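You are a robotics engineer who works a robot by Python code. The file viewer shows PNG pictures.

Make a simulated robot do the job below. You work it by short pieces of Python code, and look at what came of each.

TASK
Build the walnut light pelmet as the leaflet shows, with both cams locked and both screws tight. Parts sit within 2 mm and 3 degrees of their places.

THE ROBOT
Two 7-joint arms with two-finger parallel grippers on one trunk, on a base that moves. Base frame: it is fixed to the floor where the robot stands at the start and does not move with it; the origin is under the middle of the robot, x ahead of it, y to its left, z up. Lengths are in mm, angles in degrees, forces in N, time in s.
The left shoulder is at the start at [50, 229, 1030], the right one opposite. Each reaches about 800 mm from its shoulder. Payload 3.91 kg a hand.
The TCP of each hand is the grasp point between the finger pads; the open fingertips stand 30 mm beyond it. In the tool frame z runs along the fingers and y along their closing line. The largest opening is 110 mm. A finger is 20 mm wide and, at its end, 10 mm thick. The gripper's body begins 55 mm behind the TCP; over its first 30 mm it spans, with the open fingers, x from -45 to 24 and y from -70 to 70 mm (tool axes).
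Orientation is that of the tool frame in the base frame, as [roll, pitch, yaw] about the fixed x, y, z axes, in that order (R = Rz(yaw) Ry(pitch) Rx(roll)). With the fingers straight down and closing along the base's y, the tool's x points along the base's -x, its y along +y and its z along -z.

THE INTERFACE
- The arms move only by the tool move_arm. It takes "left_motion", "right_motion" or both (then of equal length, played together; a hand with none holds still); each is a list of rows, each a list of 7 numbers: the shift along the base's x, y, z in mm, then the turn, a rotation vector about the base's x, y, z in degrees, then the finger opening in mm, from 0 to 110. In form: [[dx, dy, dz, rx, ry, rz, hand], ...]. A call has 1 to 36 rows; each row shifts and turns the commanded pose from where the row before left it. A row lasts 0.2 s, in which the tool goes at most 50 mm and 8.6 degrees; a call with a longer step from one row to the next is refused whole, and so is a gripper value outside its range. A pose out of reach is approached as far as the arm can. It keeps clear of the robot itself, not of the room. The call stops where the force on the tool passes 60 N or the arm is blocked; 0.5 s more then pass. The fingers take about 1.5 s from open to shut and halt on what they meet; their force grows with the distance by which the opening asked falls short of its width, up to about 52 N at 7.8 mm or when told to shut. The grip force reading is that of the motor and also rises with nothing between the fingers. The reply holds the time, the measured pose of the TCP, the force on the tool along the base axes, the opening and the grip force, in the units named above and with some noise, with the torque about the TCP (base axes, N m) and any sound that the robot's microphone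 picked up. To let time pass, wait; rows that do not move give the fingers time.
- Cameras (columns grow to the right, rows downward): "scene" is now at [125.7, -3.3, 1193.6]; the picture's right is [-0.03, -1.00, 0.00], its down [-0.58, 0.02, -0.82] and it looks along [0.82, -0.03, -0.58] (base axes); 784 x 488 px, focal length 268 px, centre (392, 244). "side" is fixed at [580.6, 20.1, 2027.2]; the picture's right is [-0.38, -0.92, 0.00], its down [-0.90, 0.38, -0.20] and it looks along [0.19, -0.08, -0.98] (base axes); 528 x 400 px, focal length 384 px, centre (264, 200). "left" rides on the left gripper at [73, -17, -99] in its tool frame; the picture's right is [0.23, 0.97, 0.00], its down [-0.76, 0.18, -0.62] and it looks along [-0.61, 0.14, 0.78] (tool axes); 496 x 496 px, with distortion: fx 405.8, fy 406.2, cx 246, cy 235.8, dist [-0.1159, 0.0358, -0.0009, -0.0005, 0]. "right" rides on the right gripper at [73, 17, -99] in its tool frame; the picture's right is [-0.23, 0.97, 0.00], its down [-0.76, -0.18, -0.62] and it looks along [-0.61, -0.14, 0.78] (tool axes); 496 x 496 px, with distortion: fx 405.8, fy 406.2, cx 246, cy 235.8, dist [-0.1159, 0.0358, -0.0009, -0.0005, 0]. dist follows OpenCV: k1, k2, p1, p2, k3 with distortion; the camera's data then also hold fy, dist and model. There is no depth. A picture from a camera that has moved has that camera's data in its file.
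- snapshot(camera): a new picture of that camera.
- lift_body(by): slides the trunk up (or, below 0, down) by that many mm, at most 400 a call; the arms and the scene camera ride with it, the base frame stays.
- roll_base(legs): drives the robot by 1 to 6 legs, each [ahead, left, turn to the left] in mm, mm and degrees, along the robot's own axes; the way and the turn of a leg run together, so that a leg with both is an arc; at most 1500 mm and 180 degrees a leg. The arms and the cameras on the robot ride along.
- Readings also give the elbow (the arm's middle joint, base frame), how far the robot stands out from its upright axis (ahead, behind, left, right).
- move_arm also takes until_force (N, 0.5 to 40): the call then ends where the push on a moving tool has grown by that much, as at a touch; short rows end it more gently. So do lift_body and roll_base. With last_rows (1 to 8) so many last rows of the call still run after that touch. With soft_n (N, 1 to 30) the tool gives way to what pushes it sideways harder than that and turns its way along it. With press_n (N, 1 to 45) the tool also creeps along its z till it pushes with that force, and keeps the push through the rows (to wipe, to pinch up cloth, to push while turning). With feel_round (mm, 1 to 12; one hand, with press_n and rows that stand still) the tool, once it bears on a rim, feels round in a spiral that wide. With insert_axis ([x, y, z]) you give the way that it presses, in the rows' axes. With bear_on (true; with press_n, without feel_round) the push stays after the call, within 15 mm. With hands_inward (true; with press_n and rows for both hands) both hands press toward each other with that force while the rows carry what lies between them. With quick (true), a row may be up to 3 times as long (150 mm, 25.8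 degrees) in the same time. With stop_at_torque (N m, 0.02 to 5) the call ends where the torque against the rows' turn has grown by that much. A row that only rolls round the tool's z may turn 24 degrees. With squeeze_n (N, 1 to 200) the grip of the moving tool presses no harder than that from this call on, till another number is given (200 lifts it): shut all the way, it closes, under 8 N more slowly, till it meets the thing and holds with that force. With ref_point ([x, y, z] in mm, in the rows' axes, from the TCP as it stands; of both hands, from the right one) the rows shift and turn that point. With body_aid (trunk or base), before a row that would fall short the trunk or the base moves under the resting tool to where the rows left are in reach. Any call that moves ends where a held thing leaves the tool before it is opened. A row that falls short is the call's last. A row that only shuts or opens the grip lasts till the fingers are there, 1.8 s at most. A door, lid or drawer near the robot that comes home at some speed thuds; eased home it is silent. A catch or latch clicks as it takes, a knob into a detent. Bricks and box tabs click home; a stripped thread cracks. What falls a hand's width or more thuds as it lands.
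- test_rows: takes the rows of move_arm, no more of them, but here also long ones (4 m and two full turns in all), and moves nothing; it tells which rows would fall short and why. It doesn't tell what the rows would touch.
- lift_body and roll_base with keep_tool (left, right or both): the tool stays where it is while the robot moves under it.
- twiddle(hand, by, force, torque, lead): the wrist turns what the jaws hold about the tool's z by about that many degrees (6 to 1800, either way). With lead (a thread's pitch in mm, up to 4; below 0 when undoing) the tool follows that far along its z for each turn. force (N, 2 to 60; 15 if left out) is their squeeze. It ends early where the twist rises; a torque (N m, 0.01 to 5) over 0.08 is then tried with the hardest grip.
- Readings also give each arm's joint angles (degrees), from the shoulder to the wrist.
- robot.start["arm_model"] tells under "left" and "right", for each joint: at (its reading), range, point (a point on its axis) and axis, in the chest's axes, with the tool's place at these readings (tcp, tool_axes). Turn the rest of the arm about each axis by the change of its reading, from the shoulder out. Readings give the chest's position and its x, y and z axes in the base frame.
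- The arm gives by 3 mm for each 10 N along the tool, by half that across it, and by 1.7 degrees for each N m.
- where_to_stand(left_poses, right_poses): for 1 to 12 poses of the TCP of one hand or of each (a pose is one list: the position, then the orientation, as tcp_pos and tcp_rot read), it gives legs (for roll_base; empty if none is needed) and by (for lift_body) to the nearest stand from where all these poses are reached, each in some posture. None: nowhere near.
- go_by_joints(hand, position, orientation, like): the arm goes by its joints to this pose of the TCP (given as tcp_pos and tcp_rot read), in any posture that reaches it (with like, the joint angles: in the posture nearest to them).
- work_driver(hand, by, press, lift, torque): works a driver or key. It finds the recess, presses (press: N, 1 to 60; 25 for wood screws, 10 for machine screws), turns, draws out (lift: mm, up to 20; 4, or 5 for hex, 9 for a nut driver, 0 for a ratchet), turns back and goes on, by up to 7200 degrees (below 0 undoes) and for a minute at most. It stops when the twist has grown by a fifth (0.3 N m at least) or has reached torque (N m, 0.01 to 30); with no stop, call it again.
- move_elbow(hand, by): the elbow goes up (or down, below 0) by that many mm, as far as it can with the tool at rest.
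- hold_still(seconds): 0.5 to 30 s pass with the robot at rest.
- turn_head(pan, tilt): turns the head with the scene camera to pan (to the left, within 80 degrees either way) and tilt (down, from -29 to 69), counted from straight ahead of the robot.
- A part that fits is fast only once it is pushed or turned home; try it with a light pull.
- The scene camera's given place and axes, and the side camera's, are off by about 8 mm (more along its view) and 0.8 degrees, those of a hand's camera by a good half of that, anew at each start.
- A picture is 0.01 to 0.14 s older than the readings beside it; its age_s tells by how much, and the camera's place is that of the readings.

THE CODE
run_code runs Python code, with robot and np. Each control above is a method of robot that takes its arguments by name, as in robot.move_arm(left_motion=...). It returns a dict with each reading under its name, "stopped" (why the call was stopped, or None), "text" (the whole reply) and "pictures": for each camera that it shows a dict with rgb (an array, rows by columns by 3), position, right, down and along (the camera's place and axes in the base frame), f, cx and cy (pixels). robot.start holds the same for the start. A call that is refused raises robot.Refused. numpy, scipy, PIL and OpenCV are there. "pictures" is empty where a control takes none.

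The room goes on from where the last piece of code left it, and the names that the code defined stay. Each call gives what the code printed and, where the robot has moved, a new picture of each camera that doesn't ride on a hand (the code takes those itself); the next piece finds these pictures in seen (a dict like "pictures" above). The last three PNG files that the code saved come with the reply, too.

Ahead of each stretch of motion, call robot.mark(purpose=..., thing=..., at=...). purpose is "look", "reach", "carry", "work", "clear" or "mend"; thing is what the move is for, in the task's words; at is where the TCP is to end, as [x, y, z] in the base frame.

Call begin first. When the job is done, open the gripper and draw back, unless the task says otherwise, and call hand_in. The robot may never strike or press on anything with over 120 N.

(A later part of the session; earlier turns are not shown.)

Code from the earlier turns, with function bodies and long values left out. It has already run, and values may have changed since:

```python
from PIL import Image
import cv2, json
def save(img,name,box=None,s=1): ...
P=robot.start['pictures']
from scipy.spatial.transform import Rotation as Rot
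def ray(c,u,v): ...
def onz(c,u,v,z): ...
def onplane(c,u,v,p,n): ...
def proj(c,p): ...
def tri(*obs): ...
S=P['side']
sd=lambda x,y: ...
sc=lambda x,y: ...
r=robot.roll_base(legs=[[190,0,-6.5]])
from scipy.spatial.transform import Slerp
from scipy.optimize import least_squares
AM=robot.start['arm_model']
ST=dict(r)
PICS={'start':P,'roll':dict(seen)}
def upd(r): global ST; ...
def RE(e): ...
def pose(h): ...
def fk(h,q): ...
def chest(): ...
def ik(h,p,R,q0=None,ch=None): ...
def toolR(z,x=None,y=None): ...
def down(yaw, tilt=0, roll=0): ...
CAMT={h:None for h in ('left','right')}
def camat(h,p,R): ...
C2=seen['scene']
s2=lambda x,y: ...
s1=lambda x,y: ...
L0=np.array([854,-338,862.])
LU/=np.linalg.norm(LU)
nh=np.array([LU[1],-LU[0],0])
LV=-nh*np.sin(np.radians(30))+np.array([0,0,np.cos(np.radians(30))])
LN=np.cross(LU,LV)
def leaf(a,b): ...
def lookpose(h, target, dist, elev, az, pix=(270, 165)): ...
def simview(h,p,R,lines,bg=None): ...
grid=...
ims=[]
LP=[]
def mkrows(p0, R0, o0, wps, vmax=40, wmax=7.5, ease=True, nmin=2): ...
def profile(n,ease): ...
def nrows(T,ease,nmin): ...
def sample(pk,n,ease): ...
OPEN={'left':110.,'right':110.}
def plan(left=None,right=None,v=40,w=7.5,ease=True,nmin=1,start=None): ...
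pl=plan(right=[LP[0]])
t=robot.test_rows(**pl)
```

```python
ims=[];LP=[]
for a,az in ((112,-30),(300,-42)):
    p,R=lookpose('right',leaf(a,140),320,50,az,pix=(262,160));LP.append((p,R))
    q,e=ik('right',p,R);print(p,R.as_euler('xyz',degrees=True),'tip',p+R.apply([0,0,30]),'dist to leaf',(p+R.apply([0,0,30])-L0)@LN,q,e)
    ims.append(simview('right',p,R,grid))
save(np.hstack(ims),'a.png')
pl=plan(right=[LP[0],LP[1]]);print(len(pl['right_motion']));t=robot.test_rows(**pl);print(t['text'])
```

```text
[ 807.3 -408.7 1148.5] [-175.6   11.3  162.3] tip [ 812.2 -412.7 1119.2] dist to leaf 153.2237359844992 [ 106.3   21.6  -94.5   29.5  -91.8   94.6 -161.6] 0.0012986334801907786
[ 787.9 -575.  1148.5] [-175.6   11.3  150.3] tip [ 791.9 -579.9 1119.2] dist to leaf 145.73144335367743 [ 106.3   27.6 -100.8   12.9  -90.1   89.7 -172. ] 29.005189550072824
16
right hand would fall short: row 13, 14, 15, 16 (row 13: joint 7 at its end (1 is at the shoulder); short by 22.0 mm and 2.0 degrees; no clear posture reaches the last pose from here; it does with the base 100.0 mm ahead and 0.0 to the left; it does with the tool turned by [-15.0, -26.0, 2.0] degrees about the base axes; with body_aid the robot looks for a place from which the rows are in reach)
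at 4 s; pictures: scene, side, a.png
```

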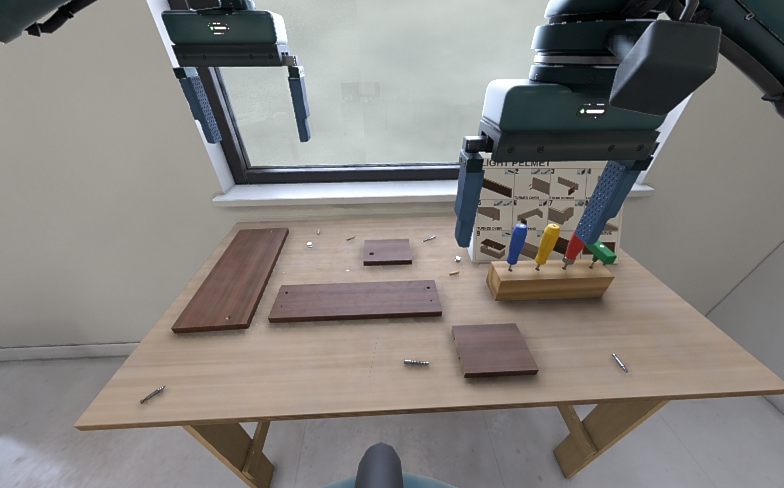

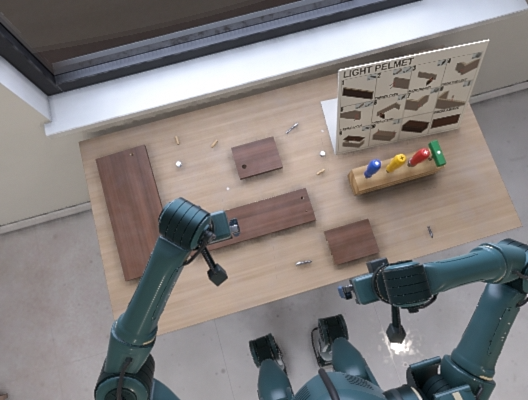

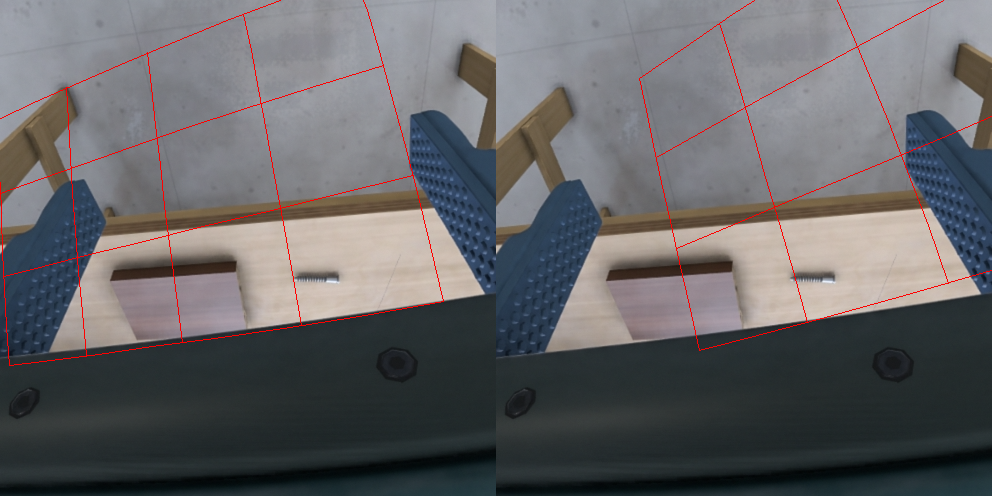

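```python
def brief(r,hs=('left','right')):
    s=f"t={r['t']} stopped={r['stopped']}"
    for h in hs:
        s+=f"\n {h}: p={r[h+'_tcp_pos']} r={r[h+'_tcp_rot']} F={r[h+'_ft_force']} T={r[h+'_wrist_torque']} open={r[h+'_opening']} grip={r[h+'_finger_force']} q={r[h+'_joint angles']}"
    known=('t:','left_','right_','trunk','robot x','stands','chest','head pan')
    ex=[l for l in r['text'].split('\n') if not l.startswith(known)]
    if ex: s+="\n >> "+" | ".join(ex)
    print(s)
def run(pl,quiet=False,**kw):
    n=len(next(iter(pl.values())));r=None
    for i in range(0,n,36):
        r=robot.move_arm(**{k:v[i:i+36] for k,v in pl.items()},**kw);upd(r)
        for k,v in pl.items(): OPEN[k.split('_')[0]]=v[i:i+36][-1][6]
        if r['stopped']: break
    if not quiet: brief(r,[k.split('_')[0] for k in pl])
    return r
def snap(c,name=None,n=1):
    ps=[robot.snapshot(camera=c)['pictures'][c] for i in range(n)]
    p=dict(ps[0])
    if n>1:
        p['rgb']=np.mean([q['rgb'] for q in ps],0).round().astype(np.uint8)
        for k in ('position','right','down','along'): p[k]=np.mean([q[k] for q in ps],0)
        p['all']=[q['rgb'] for q in ps]
    if name: PICS[name]=p
    return p
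def rectify(c,o,eu,ev,w,h,s):
    a,b=np.meshgrid(np.arange(int(w*s))/s,np.arange(int(h*s))/s)
    uv=proj(c,np.array(o)+a.reshape(-1,1)*np.array(eu)+b.reshape(-1,1)*np.array(ev)).reshape(a.shape+(2,)).astype(np.float32)
    return cv2.remap(c['rgb'],uv[...,0],uv[...,1],cv2.INTER_CUBIC)
p,R=lookpose('right',leaf(135,140),325,50,-32,pix=(262,162))
pl=plan(right=[(p,R)]);print(robot.test_rows(**pl)['text'])
robot.mark(purpose="look",thing="leaflet",at=p.tolist())
r=run(pl);print(r['pictures'].keys())
c=snap('right','leaf1',4)
save(c['rgb'][::-1,::-1],'a.png',None,2)
save(rectify(c,leaf(-15,320),LU,-LV,440,340,3.4),'b.png')
```

```text
every row is in reach
t=7.4 stopped=None
 right: p=[803.3, -425.5, 1152.6] r=[-175.8, 11.0, 160.4] F=[-0.4, 1.1, 0.6] T=[0.02, -0.02, 0.0] open=110.2 grip=0.0 q=[107.7, 21.7, -99.4, 26.5, -87.6, 94.2, -163.0]
 >> right joints allow a turn about the tool's z of: [330.0, -10.0]
dict_keys([])
at 7 s; pictures: scene, side, a.png, b.png
```

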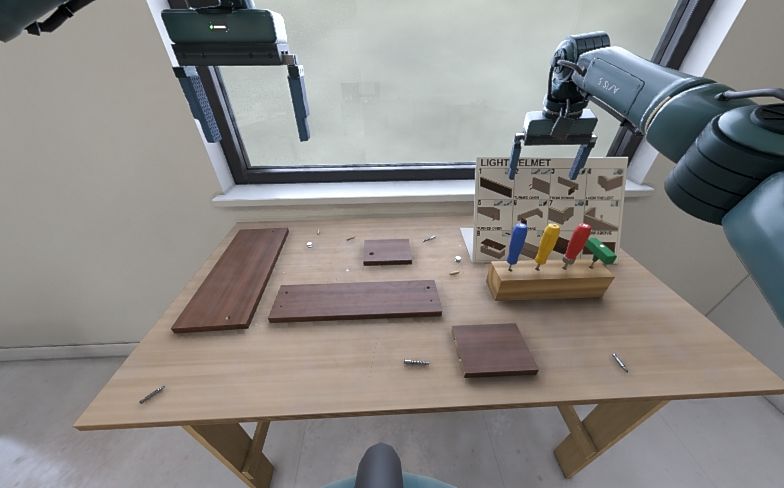

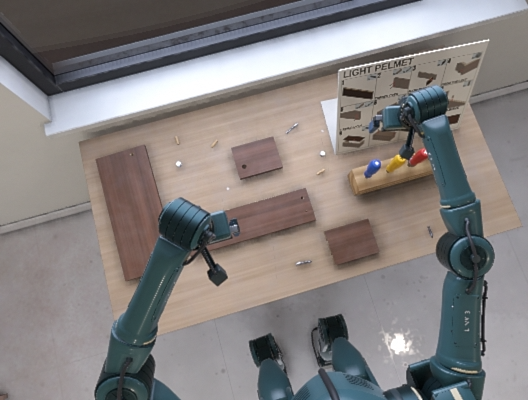

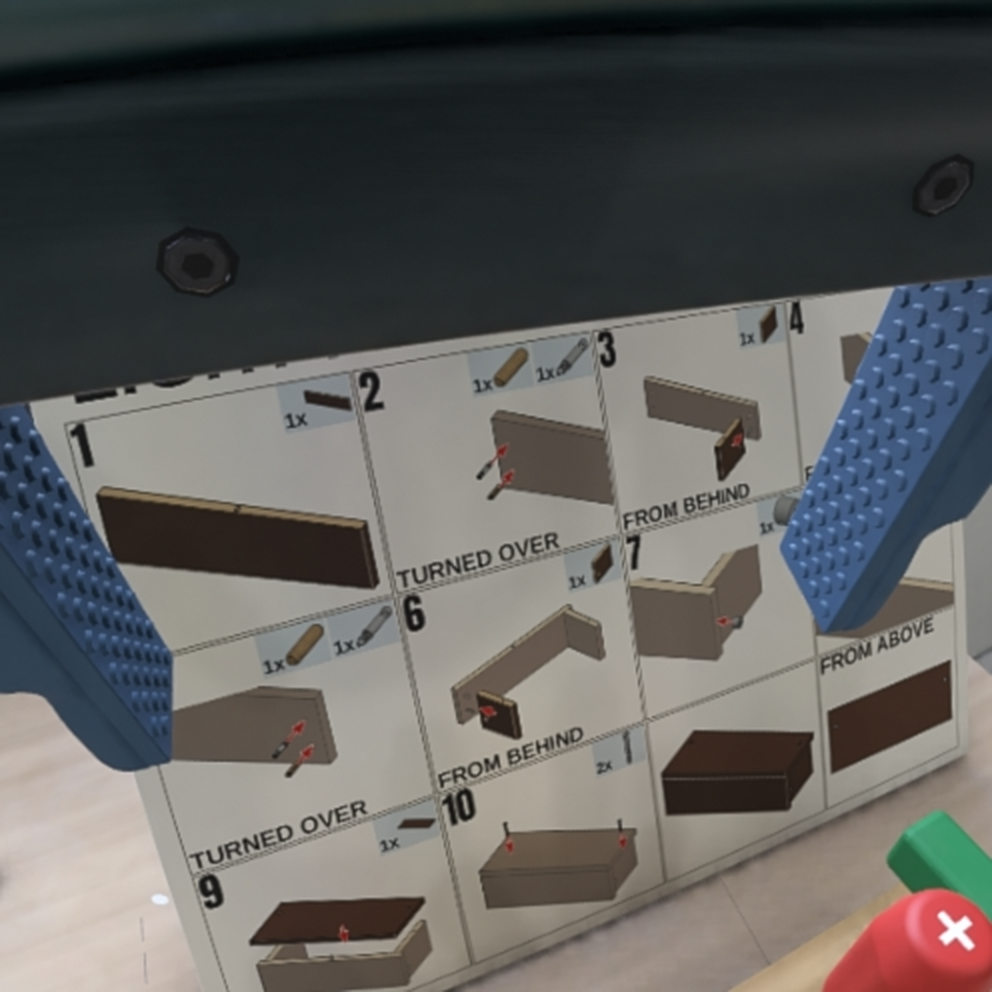

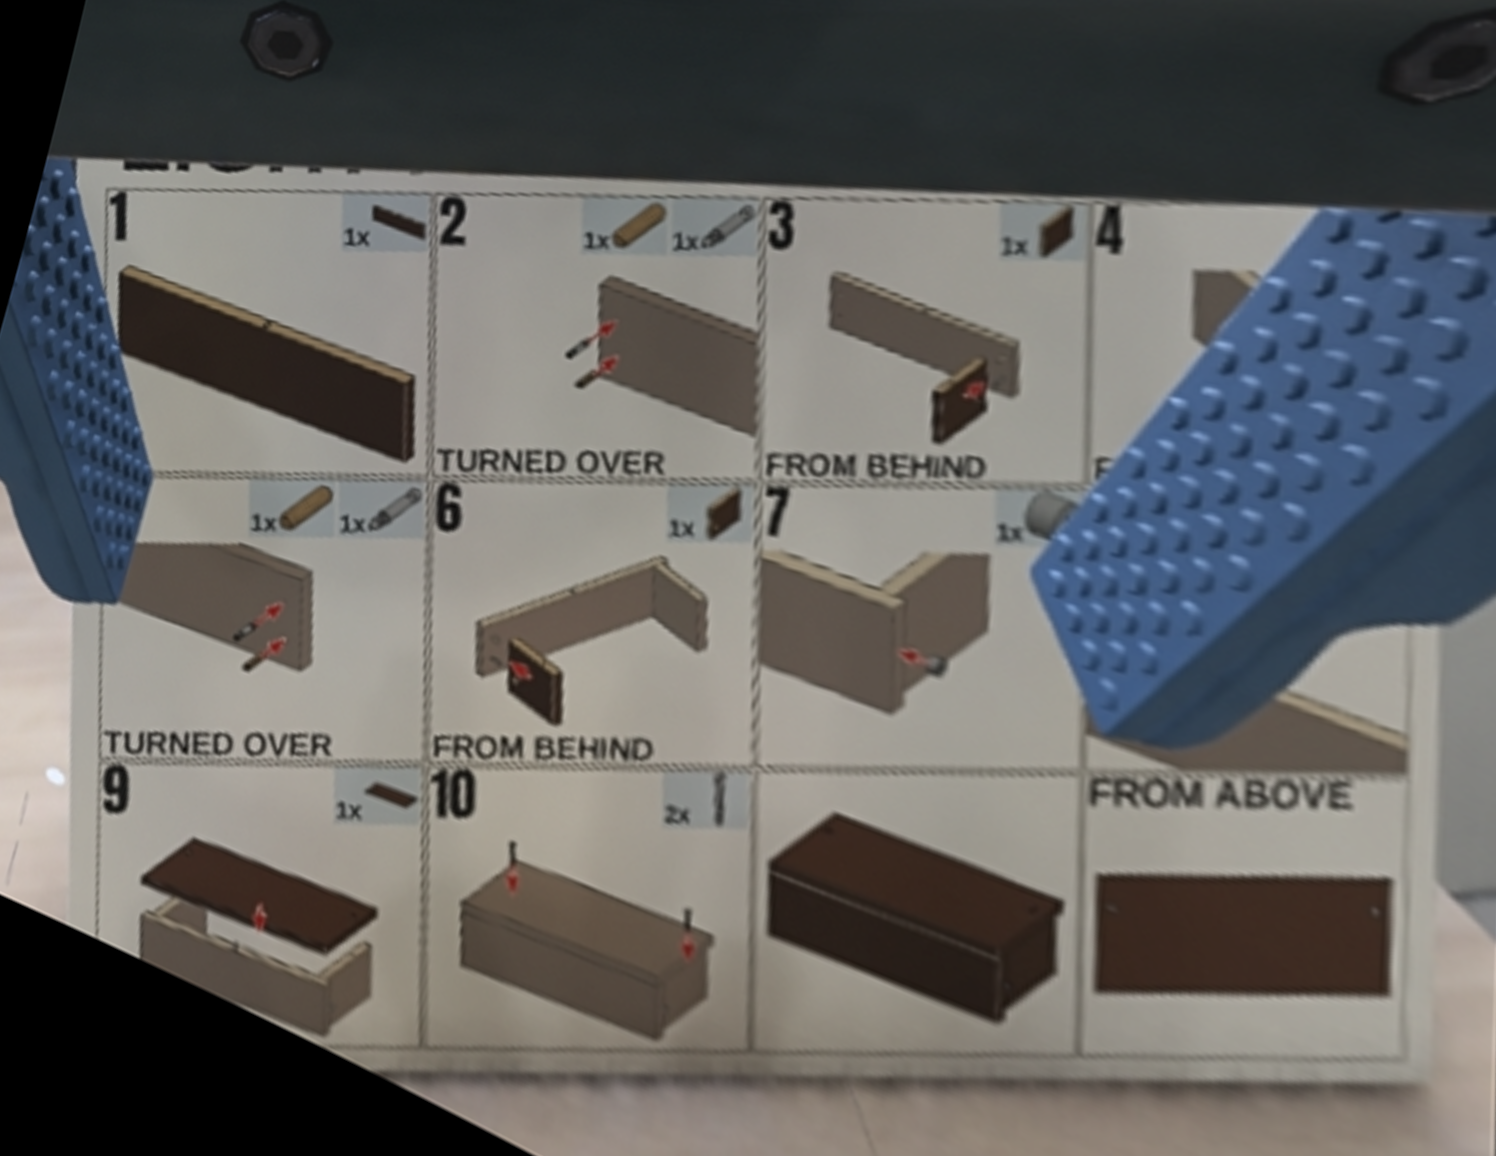

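```python
c=snap('right','leaf1',12)
def gam(im,g=0.6): return (255*(im/255.)**g).astype(np.uint8)
save(gam(rectify(c,leaf(110,265),LU,-LV,200,170,7.5)),'a.png')
save(gam(rectify(c,leaf(10,100),LU,-LV,400,95,4.5)),'b.png')
cs=snap('scene','scene2',10)
save(gam(rectify(cs,leaf(270,290),LU,-LV,150,200,5),0.8),'c.png')
```

```text
at 7 s; pictures: a.png, b.png, c.png
```

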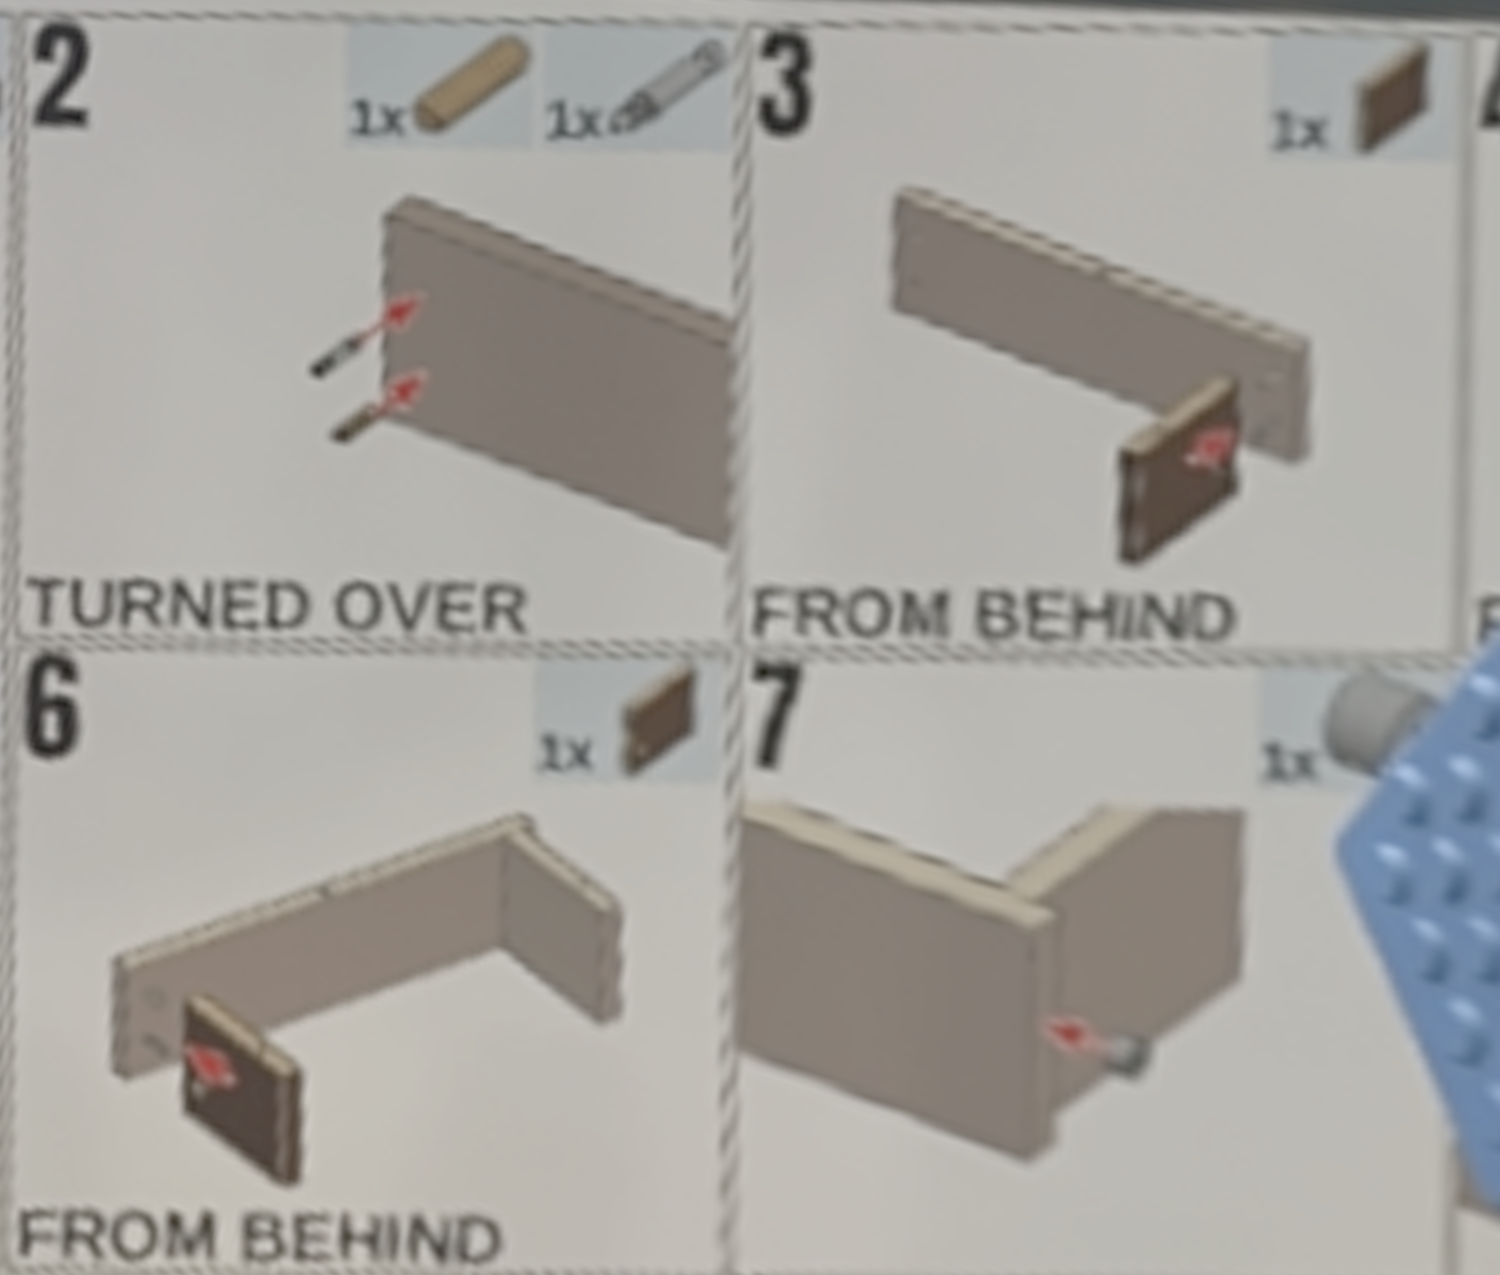

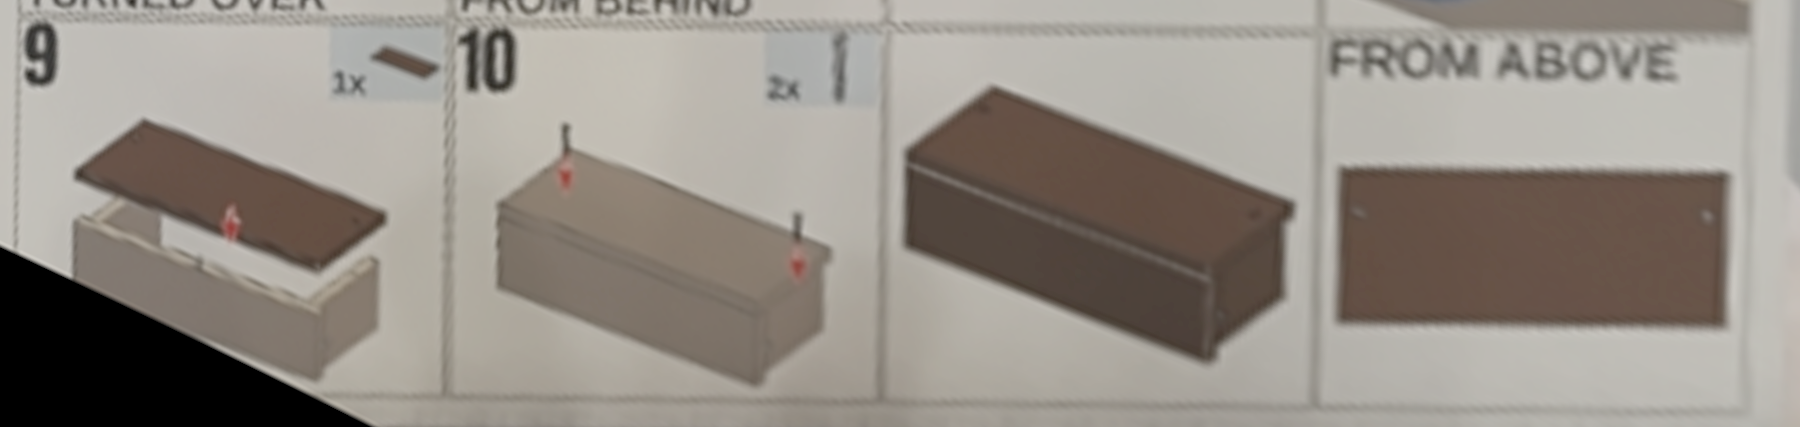

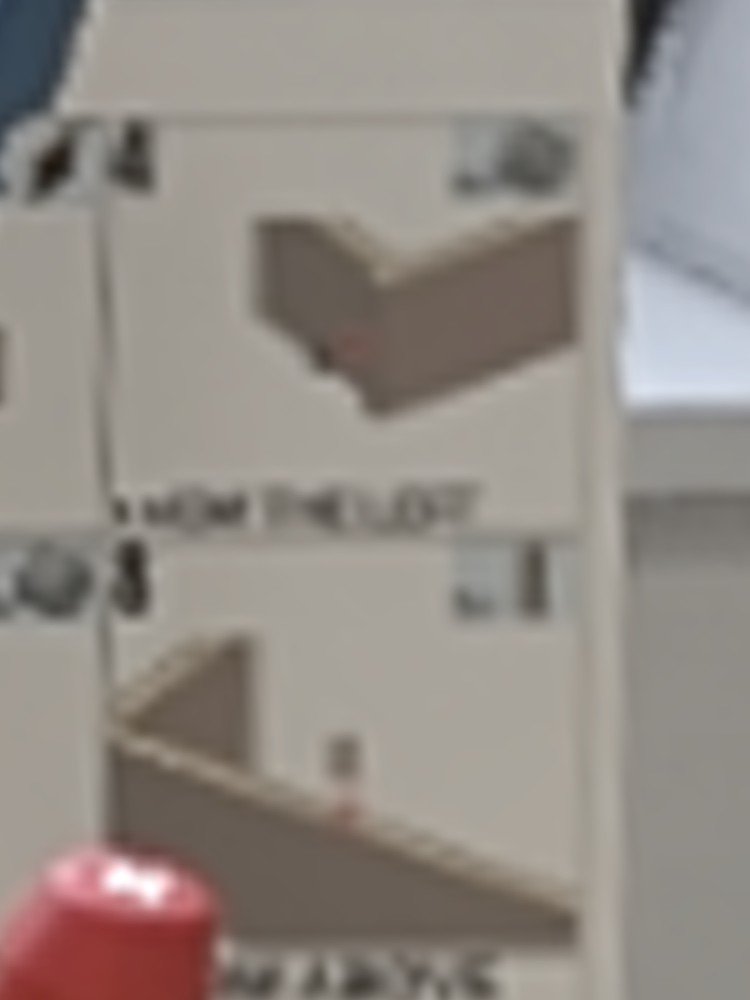

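```python
cl=snap('left','left2',8)
save(cl['rgb'][::-1,::-1],'a.png',(0,140,496,496),3)
save(cs['rgb'],'b.png',(120,200,660,420),3)
csd=snap('side','side2',8)
```

```text
at 7 s; pictures: a.png, b.png
```

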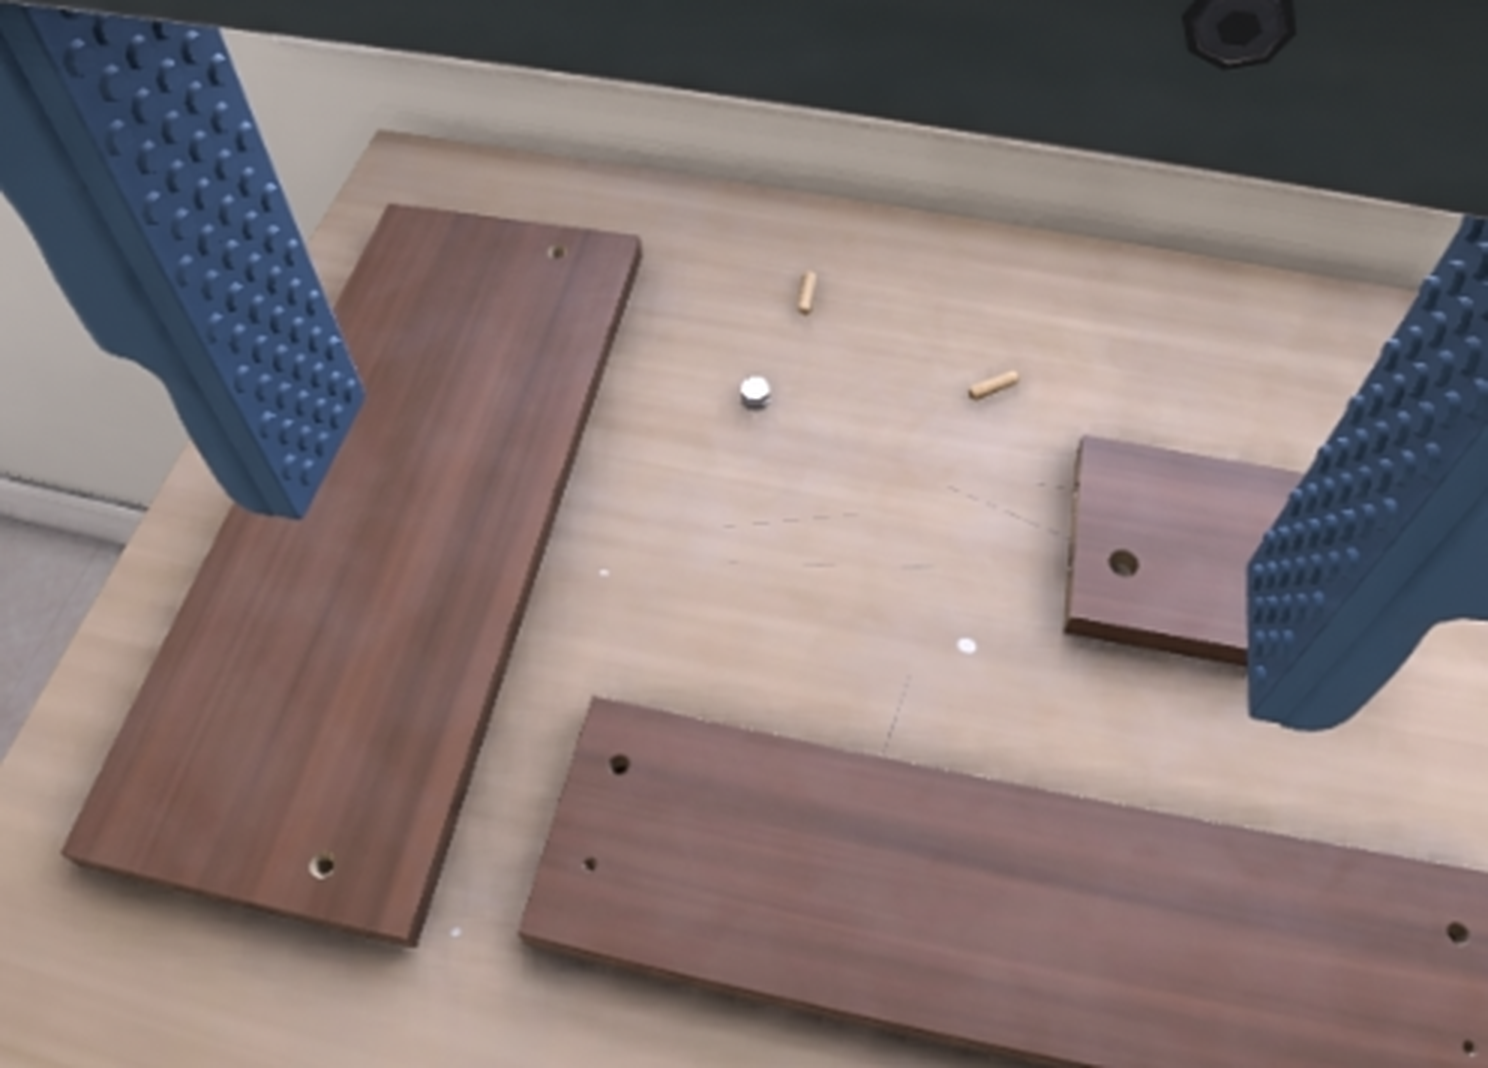

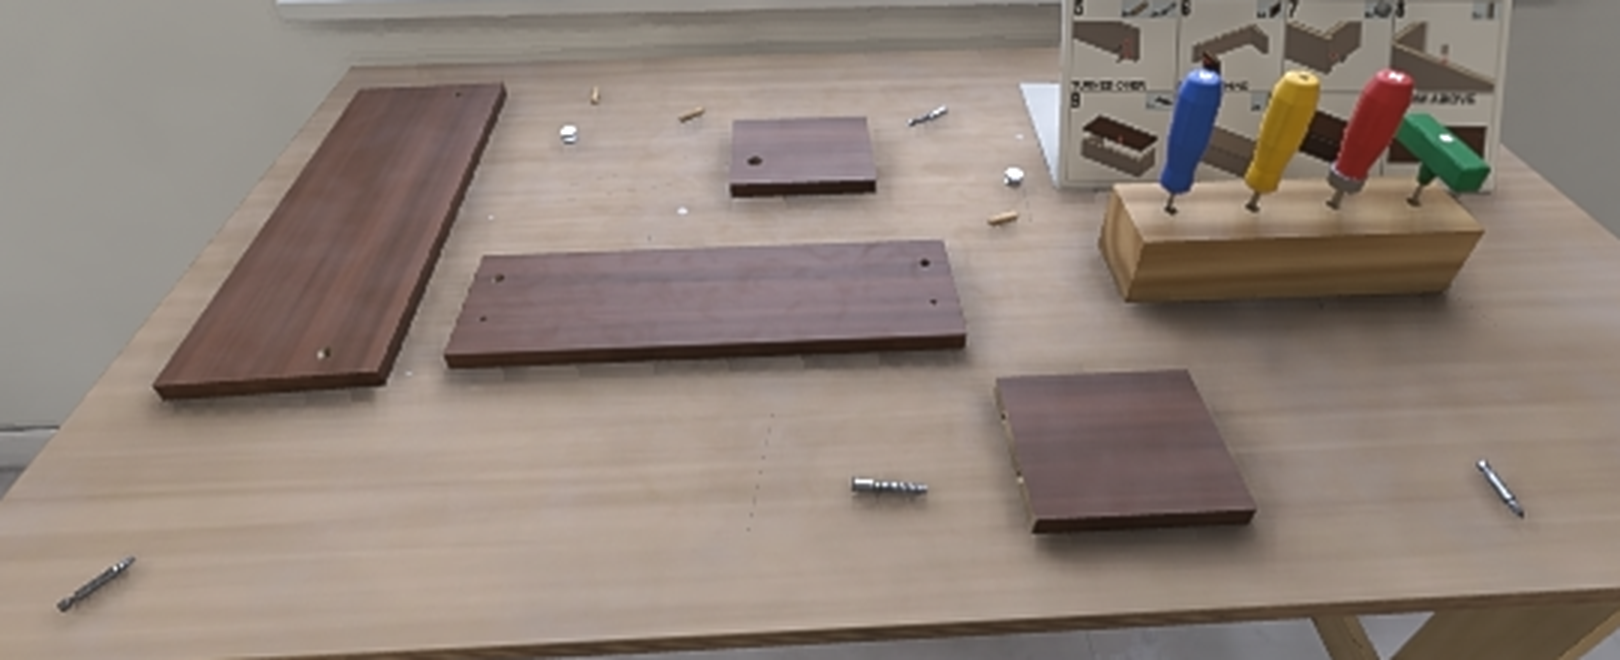

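```python
from PIL import ImageDraw
def zoom(c,cx,cy,half=40,s=10,pts=None,g=1.0,ticks=True,img=None,lines=None):
    im=c['rgb'] if img is None else img
    hx,hy=(half,half) if np.isscalar(half) else half
    x0,y0=int(round(cx))-hx,int(round(cy))-hy
    M=np.array([[1/s,0,x0],[0,1/s,y0]],float)
    z=cv2.warpAffine(im,M,(int(2*hx*s),int(2*hy*s)),flags=cv2.INTER_CUBIC|cv2.WARP_INVERSE_MAP)
    z=Image.fromarray(gam(z,g));d=ImageDraw.Draw(z)
    if ticks:
        st=5 if s>=12 else (10 if s>=4 else 20)
        for x in range(-(-x0//st)*st,x0+2*hx,st): d.line([((x-x0)*s,0),((x-x0)*s,7)],fill=(255,255,0));d.text(((x-x0)*s+2,7),str(x),fill=(255,255,0))
        for y in range(-(-y0//st)*st,y0+2*hy,st): d.line([(0,(y-y0)*s),(7,(y-y0)*s)],fill=(255,255,0));d.text((8,(y-y0)*s),str(y),fill=(255,255,0))
    if pts is not None:
        for u,v in np.atleast_2d(pts):
            a,b=(u-x0)*s,(v-y0)*s;d.line([(a-5,b),(a+5,b)],fill=(255,0,0));d.line([(a,b-5),(a,b+5)],fill=(255,0,0))
    for ln in (lines or []):
        d.line([((u-x0)*s,(v-y0)*s) for u,v in ln],fill=(0,255,0))
    print('zoom origin',x0,y0,'scale',s)
    return np.array(z)
# exact camera mounts from many still readings
def mount(h,n=12):
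    out=[]
    for i in range(n):
        r=robot.snapshot(camera=h);c=r['pictures'][h]
        out.append((r,c))
    return out
o=mount('left',3);print(o[0][0].keys());print(o[0][0]['text'])
for r_,c_ in o: print(c_['position'],c_['along']*1000,r_.get('left_tcp_pos'),r_.get('left_tcp_rot'))
```

```text
dict_keys(['stopped', 'text', 'taken', 'pictures'])
taken
[ 629.6   85.  1379.5] [ 617.4   71.9 -783.3] None None
[ 629.6   85.  1379.5] [ 617.4   71.9 -783.3] None None
[ 629.6   85.  1379.5] [ 617.4   71.9 -783.3] None None
at 7 s; pictures: none, as the robot has not moved
```

```python
for h,c in (('left',cl),('right',PICS['leaf1'])):
    p,R=pose(h);print(h,R.inv().apply(c['position']-p),[np.round(R.inv().apply(c[k])*1000) for k in ('right','down','along')])
    print('  start',CAMT[h]['position'],[np.round(CAMT[h][k]*1000) for k in ('right','down','along')])
tips=np.array([[sx*10,sy*55,30] for sx in (1,-1) for sy in (1,-1)],float)
NOM={}
for h,sg in (('left',-1),('right',1)):
    al=np.array([-0.6071,-0.1420*sg,0.7818]);rt=np.array([-0.2280*sg,0.9737,0]);al/=np.linalg.norm(al);rt-=al*(rt@al);rt/=np.linalg.norm(rt)
    NOM[h]=dict(position=np.array([73,17.*sg,-99]),right=rt,down=np.cross(al,rt),along=al)
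    NOM[h].update({k:P[h][k] for k in ('f','fy','cx','cy','dist')})
ims=[]
for h,c in (('left',cl),('right',PICS['leaf1'])):
    uv=proj(NOM[h],tips);print(h,uv)
    row=[]
    for sy in (0,1):
        m=(uv[sy]+uv[sy+2])/2;row.append(zoom(c,m[0],m[1]+10,45,8,uv,0.8))
    ims.append(np.hstack(row))
save(ims[0],'a.png');save(ims[1],'b.png')
```

```text
left [  72.8  -16.  -100.4] [array([226., 974.,   1.]), array([-763.,  178., -622.]), array([-606.,  140.,  783.])]
  start [ 73.2 -15.9 -99.4] [array([227., 974.,   0.]), array([-762.,  177., -623.]), array([-607.,  141.,  782.])]
right [ 72.7  17.  -98.3] [array([-229.,  973.,    1.]), array([-762., -179., -623.]), array([-606., -144.,  782.])]
  start [ 75.8  16.4 -98.2] [array([-227.,  974.,    1.]), array([-761., -176., -624.]), array([-607., -142.,  782.])]
left [[394.9 183.2]
 [ 93.9 119.4]
 [373.2 224.8]
 [ 93.3 170.1]]
zoom origin 339 169 scale 8
zoom origin 49 110 scale 8
right [[397.9 119.5]
 [ 97.  183.2]
 [398.5 170.1]
 [118.7 224.8]]
zoom origin 353 110 scale 8
zoom origin 63 169 scale 8
at 7 s; pictures: a.png, b.png
```

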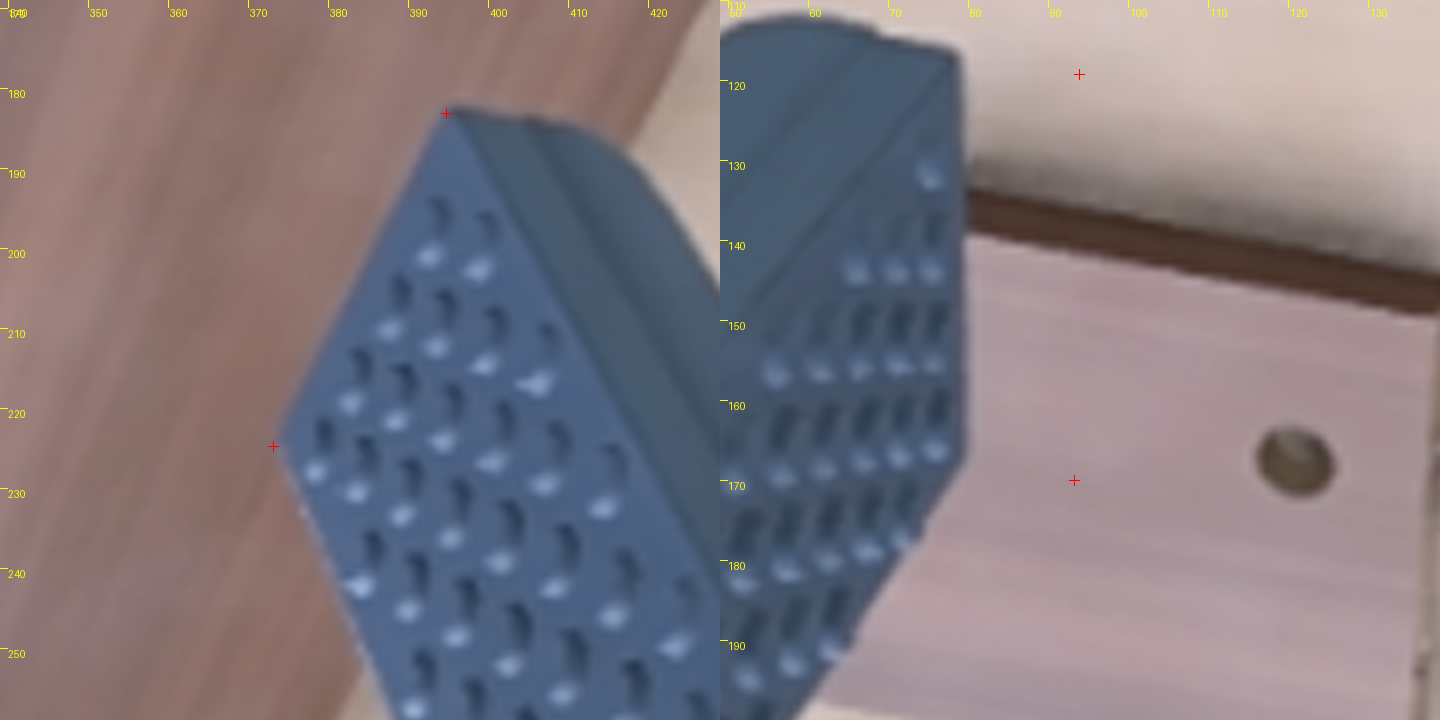

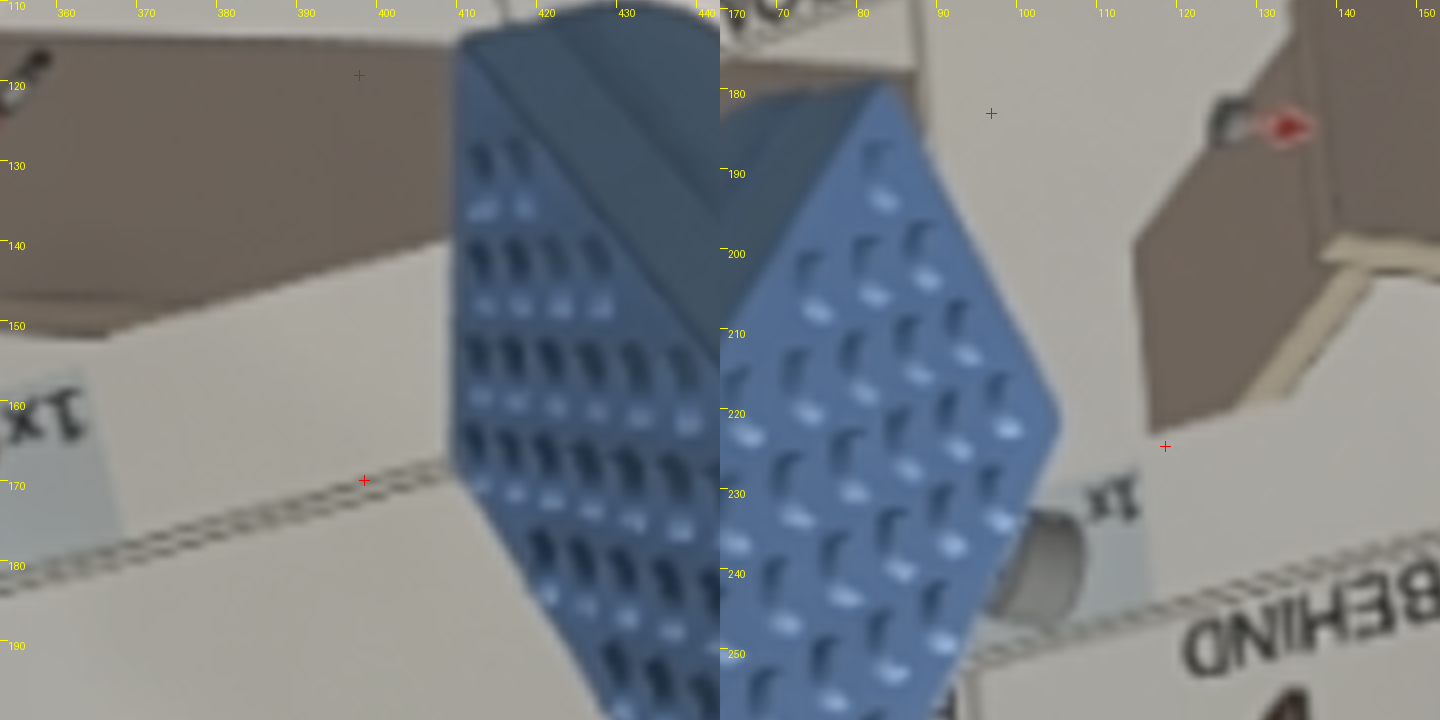

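```python
print(t.keys())
A0=np.radians(-6.5);EX=np.array([np.cos(A0),np.sin(A0),0]);EY=np.array([-np.sin(A0),np.cos(A0),0]);EZ=np.array([0,0,1.])
def W(X,Y,z): return X*EX+Y*EY+z*EZ
def TT(p): p=np.array(p,float); return np.stack([p@EX,p@EY,p[...,2]],-1)
IM={'scene0':P['scene'],'left0':P['left'],'right0':P['right'],'side':csd,'scene2':cs,'left2':cl,'leaf1':PICS['leaf1']}
KIND={'scene0':'scene','left0':'left','right0':'right','side':'side','scene2':'scene','left2':'left','leaf1':'right'}
for k in IM: IM[k]['kind']=KIND[k]
def topview(c,z,X0,X1,Y0,Y1,s,g=1.0,step=None,pts=None):
    im=Image.fromarray(gam(rectify(c,W(X1,Y1,z),-EY,-EX,Y1-Y0,X1-X0,s),g));d=ImageDraw.Draw(im)
    st=step or (50 if s<5 else (10 if s<15 else 5))
    for Y in range(int(np.ceil(Y0/st))*st,int(Y1),st): x=(Y1-Y)*s;d.line([(x,0),(x,8)],fill=(255,255,0));d.text((x+2,8),str(Y),fill=(255,255,0))
    for X in range(int(np.ceil(X0/st))*st,int(X1),st): y=(X1-X)*s;d.line([(0,y),(8,y)],fill=(255,255,0));d.text((9,y),str(X),fill=(255,255,0))
    if pts is not None:
        for q in np.atleast_2d(TT(pts)):
            a,b=(Y1-q[1])*s,(X1-q[0])*s;d.line([(a-5,b),(a+5,b)],fill=(255,0,0));d.line([(a,b-5),(a,b+5)],fill=(255,0,0))
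    return np.array(im)
save(topview(cl,866,650,1150,-150,550,2),'a.png')
save(topview(cs,866,500,1150,-500,550,1.5),'b.png')
save(topview(csd,866,500,1150,-500,550,1.5),'c.png')
```

```text
dict_keys(['stopped', 'text', 'right hand would fall short', 'pictures'])
at 7 s; pictures: a.png, b.png, c.png
```

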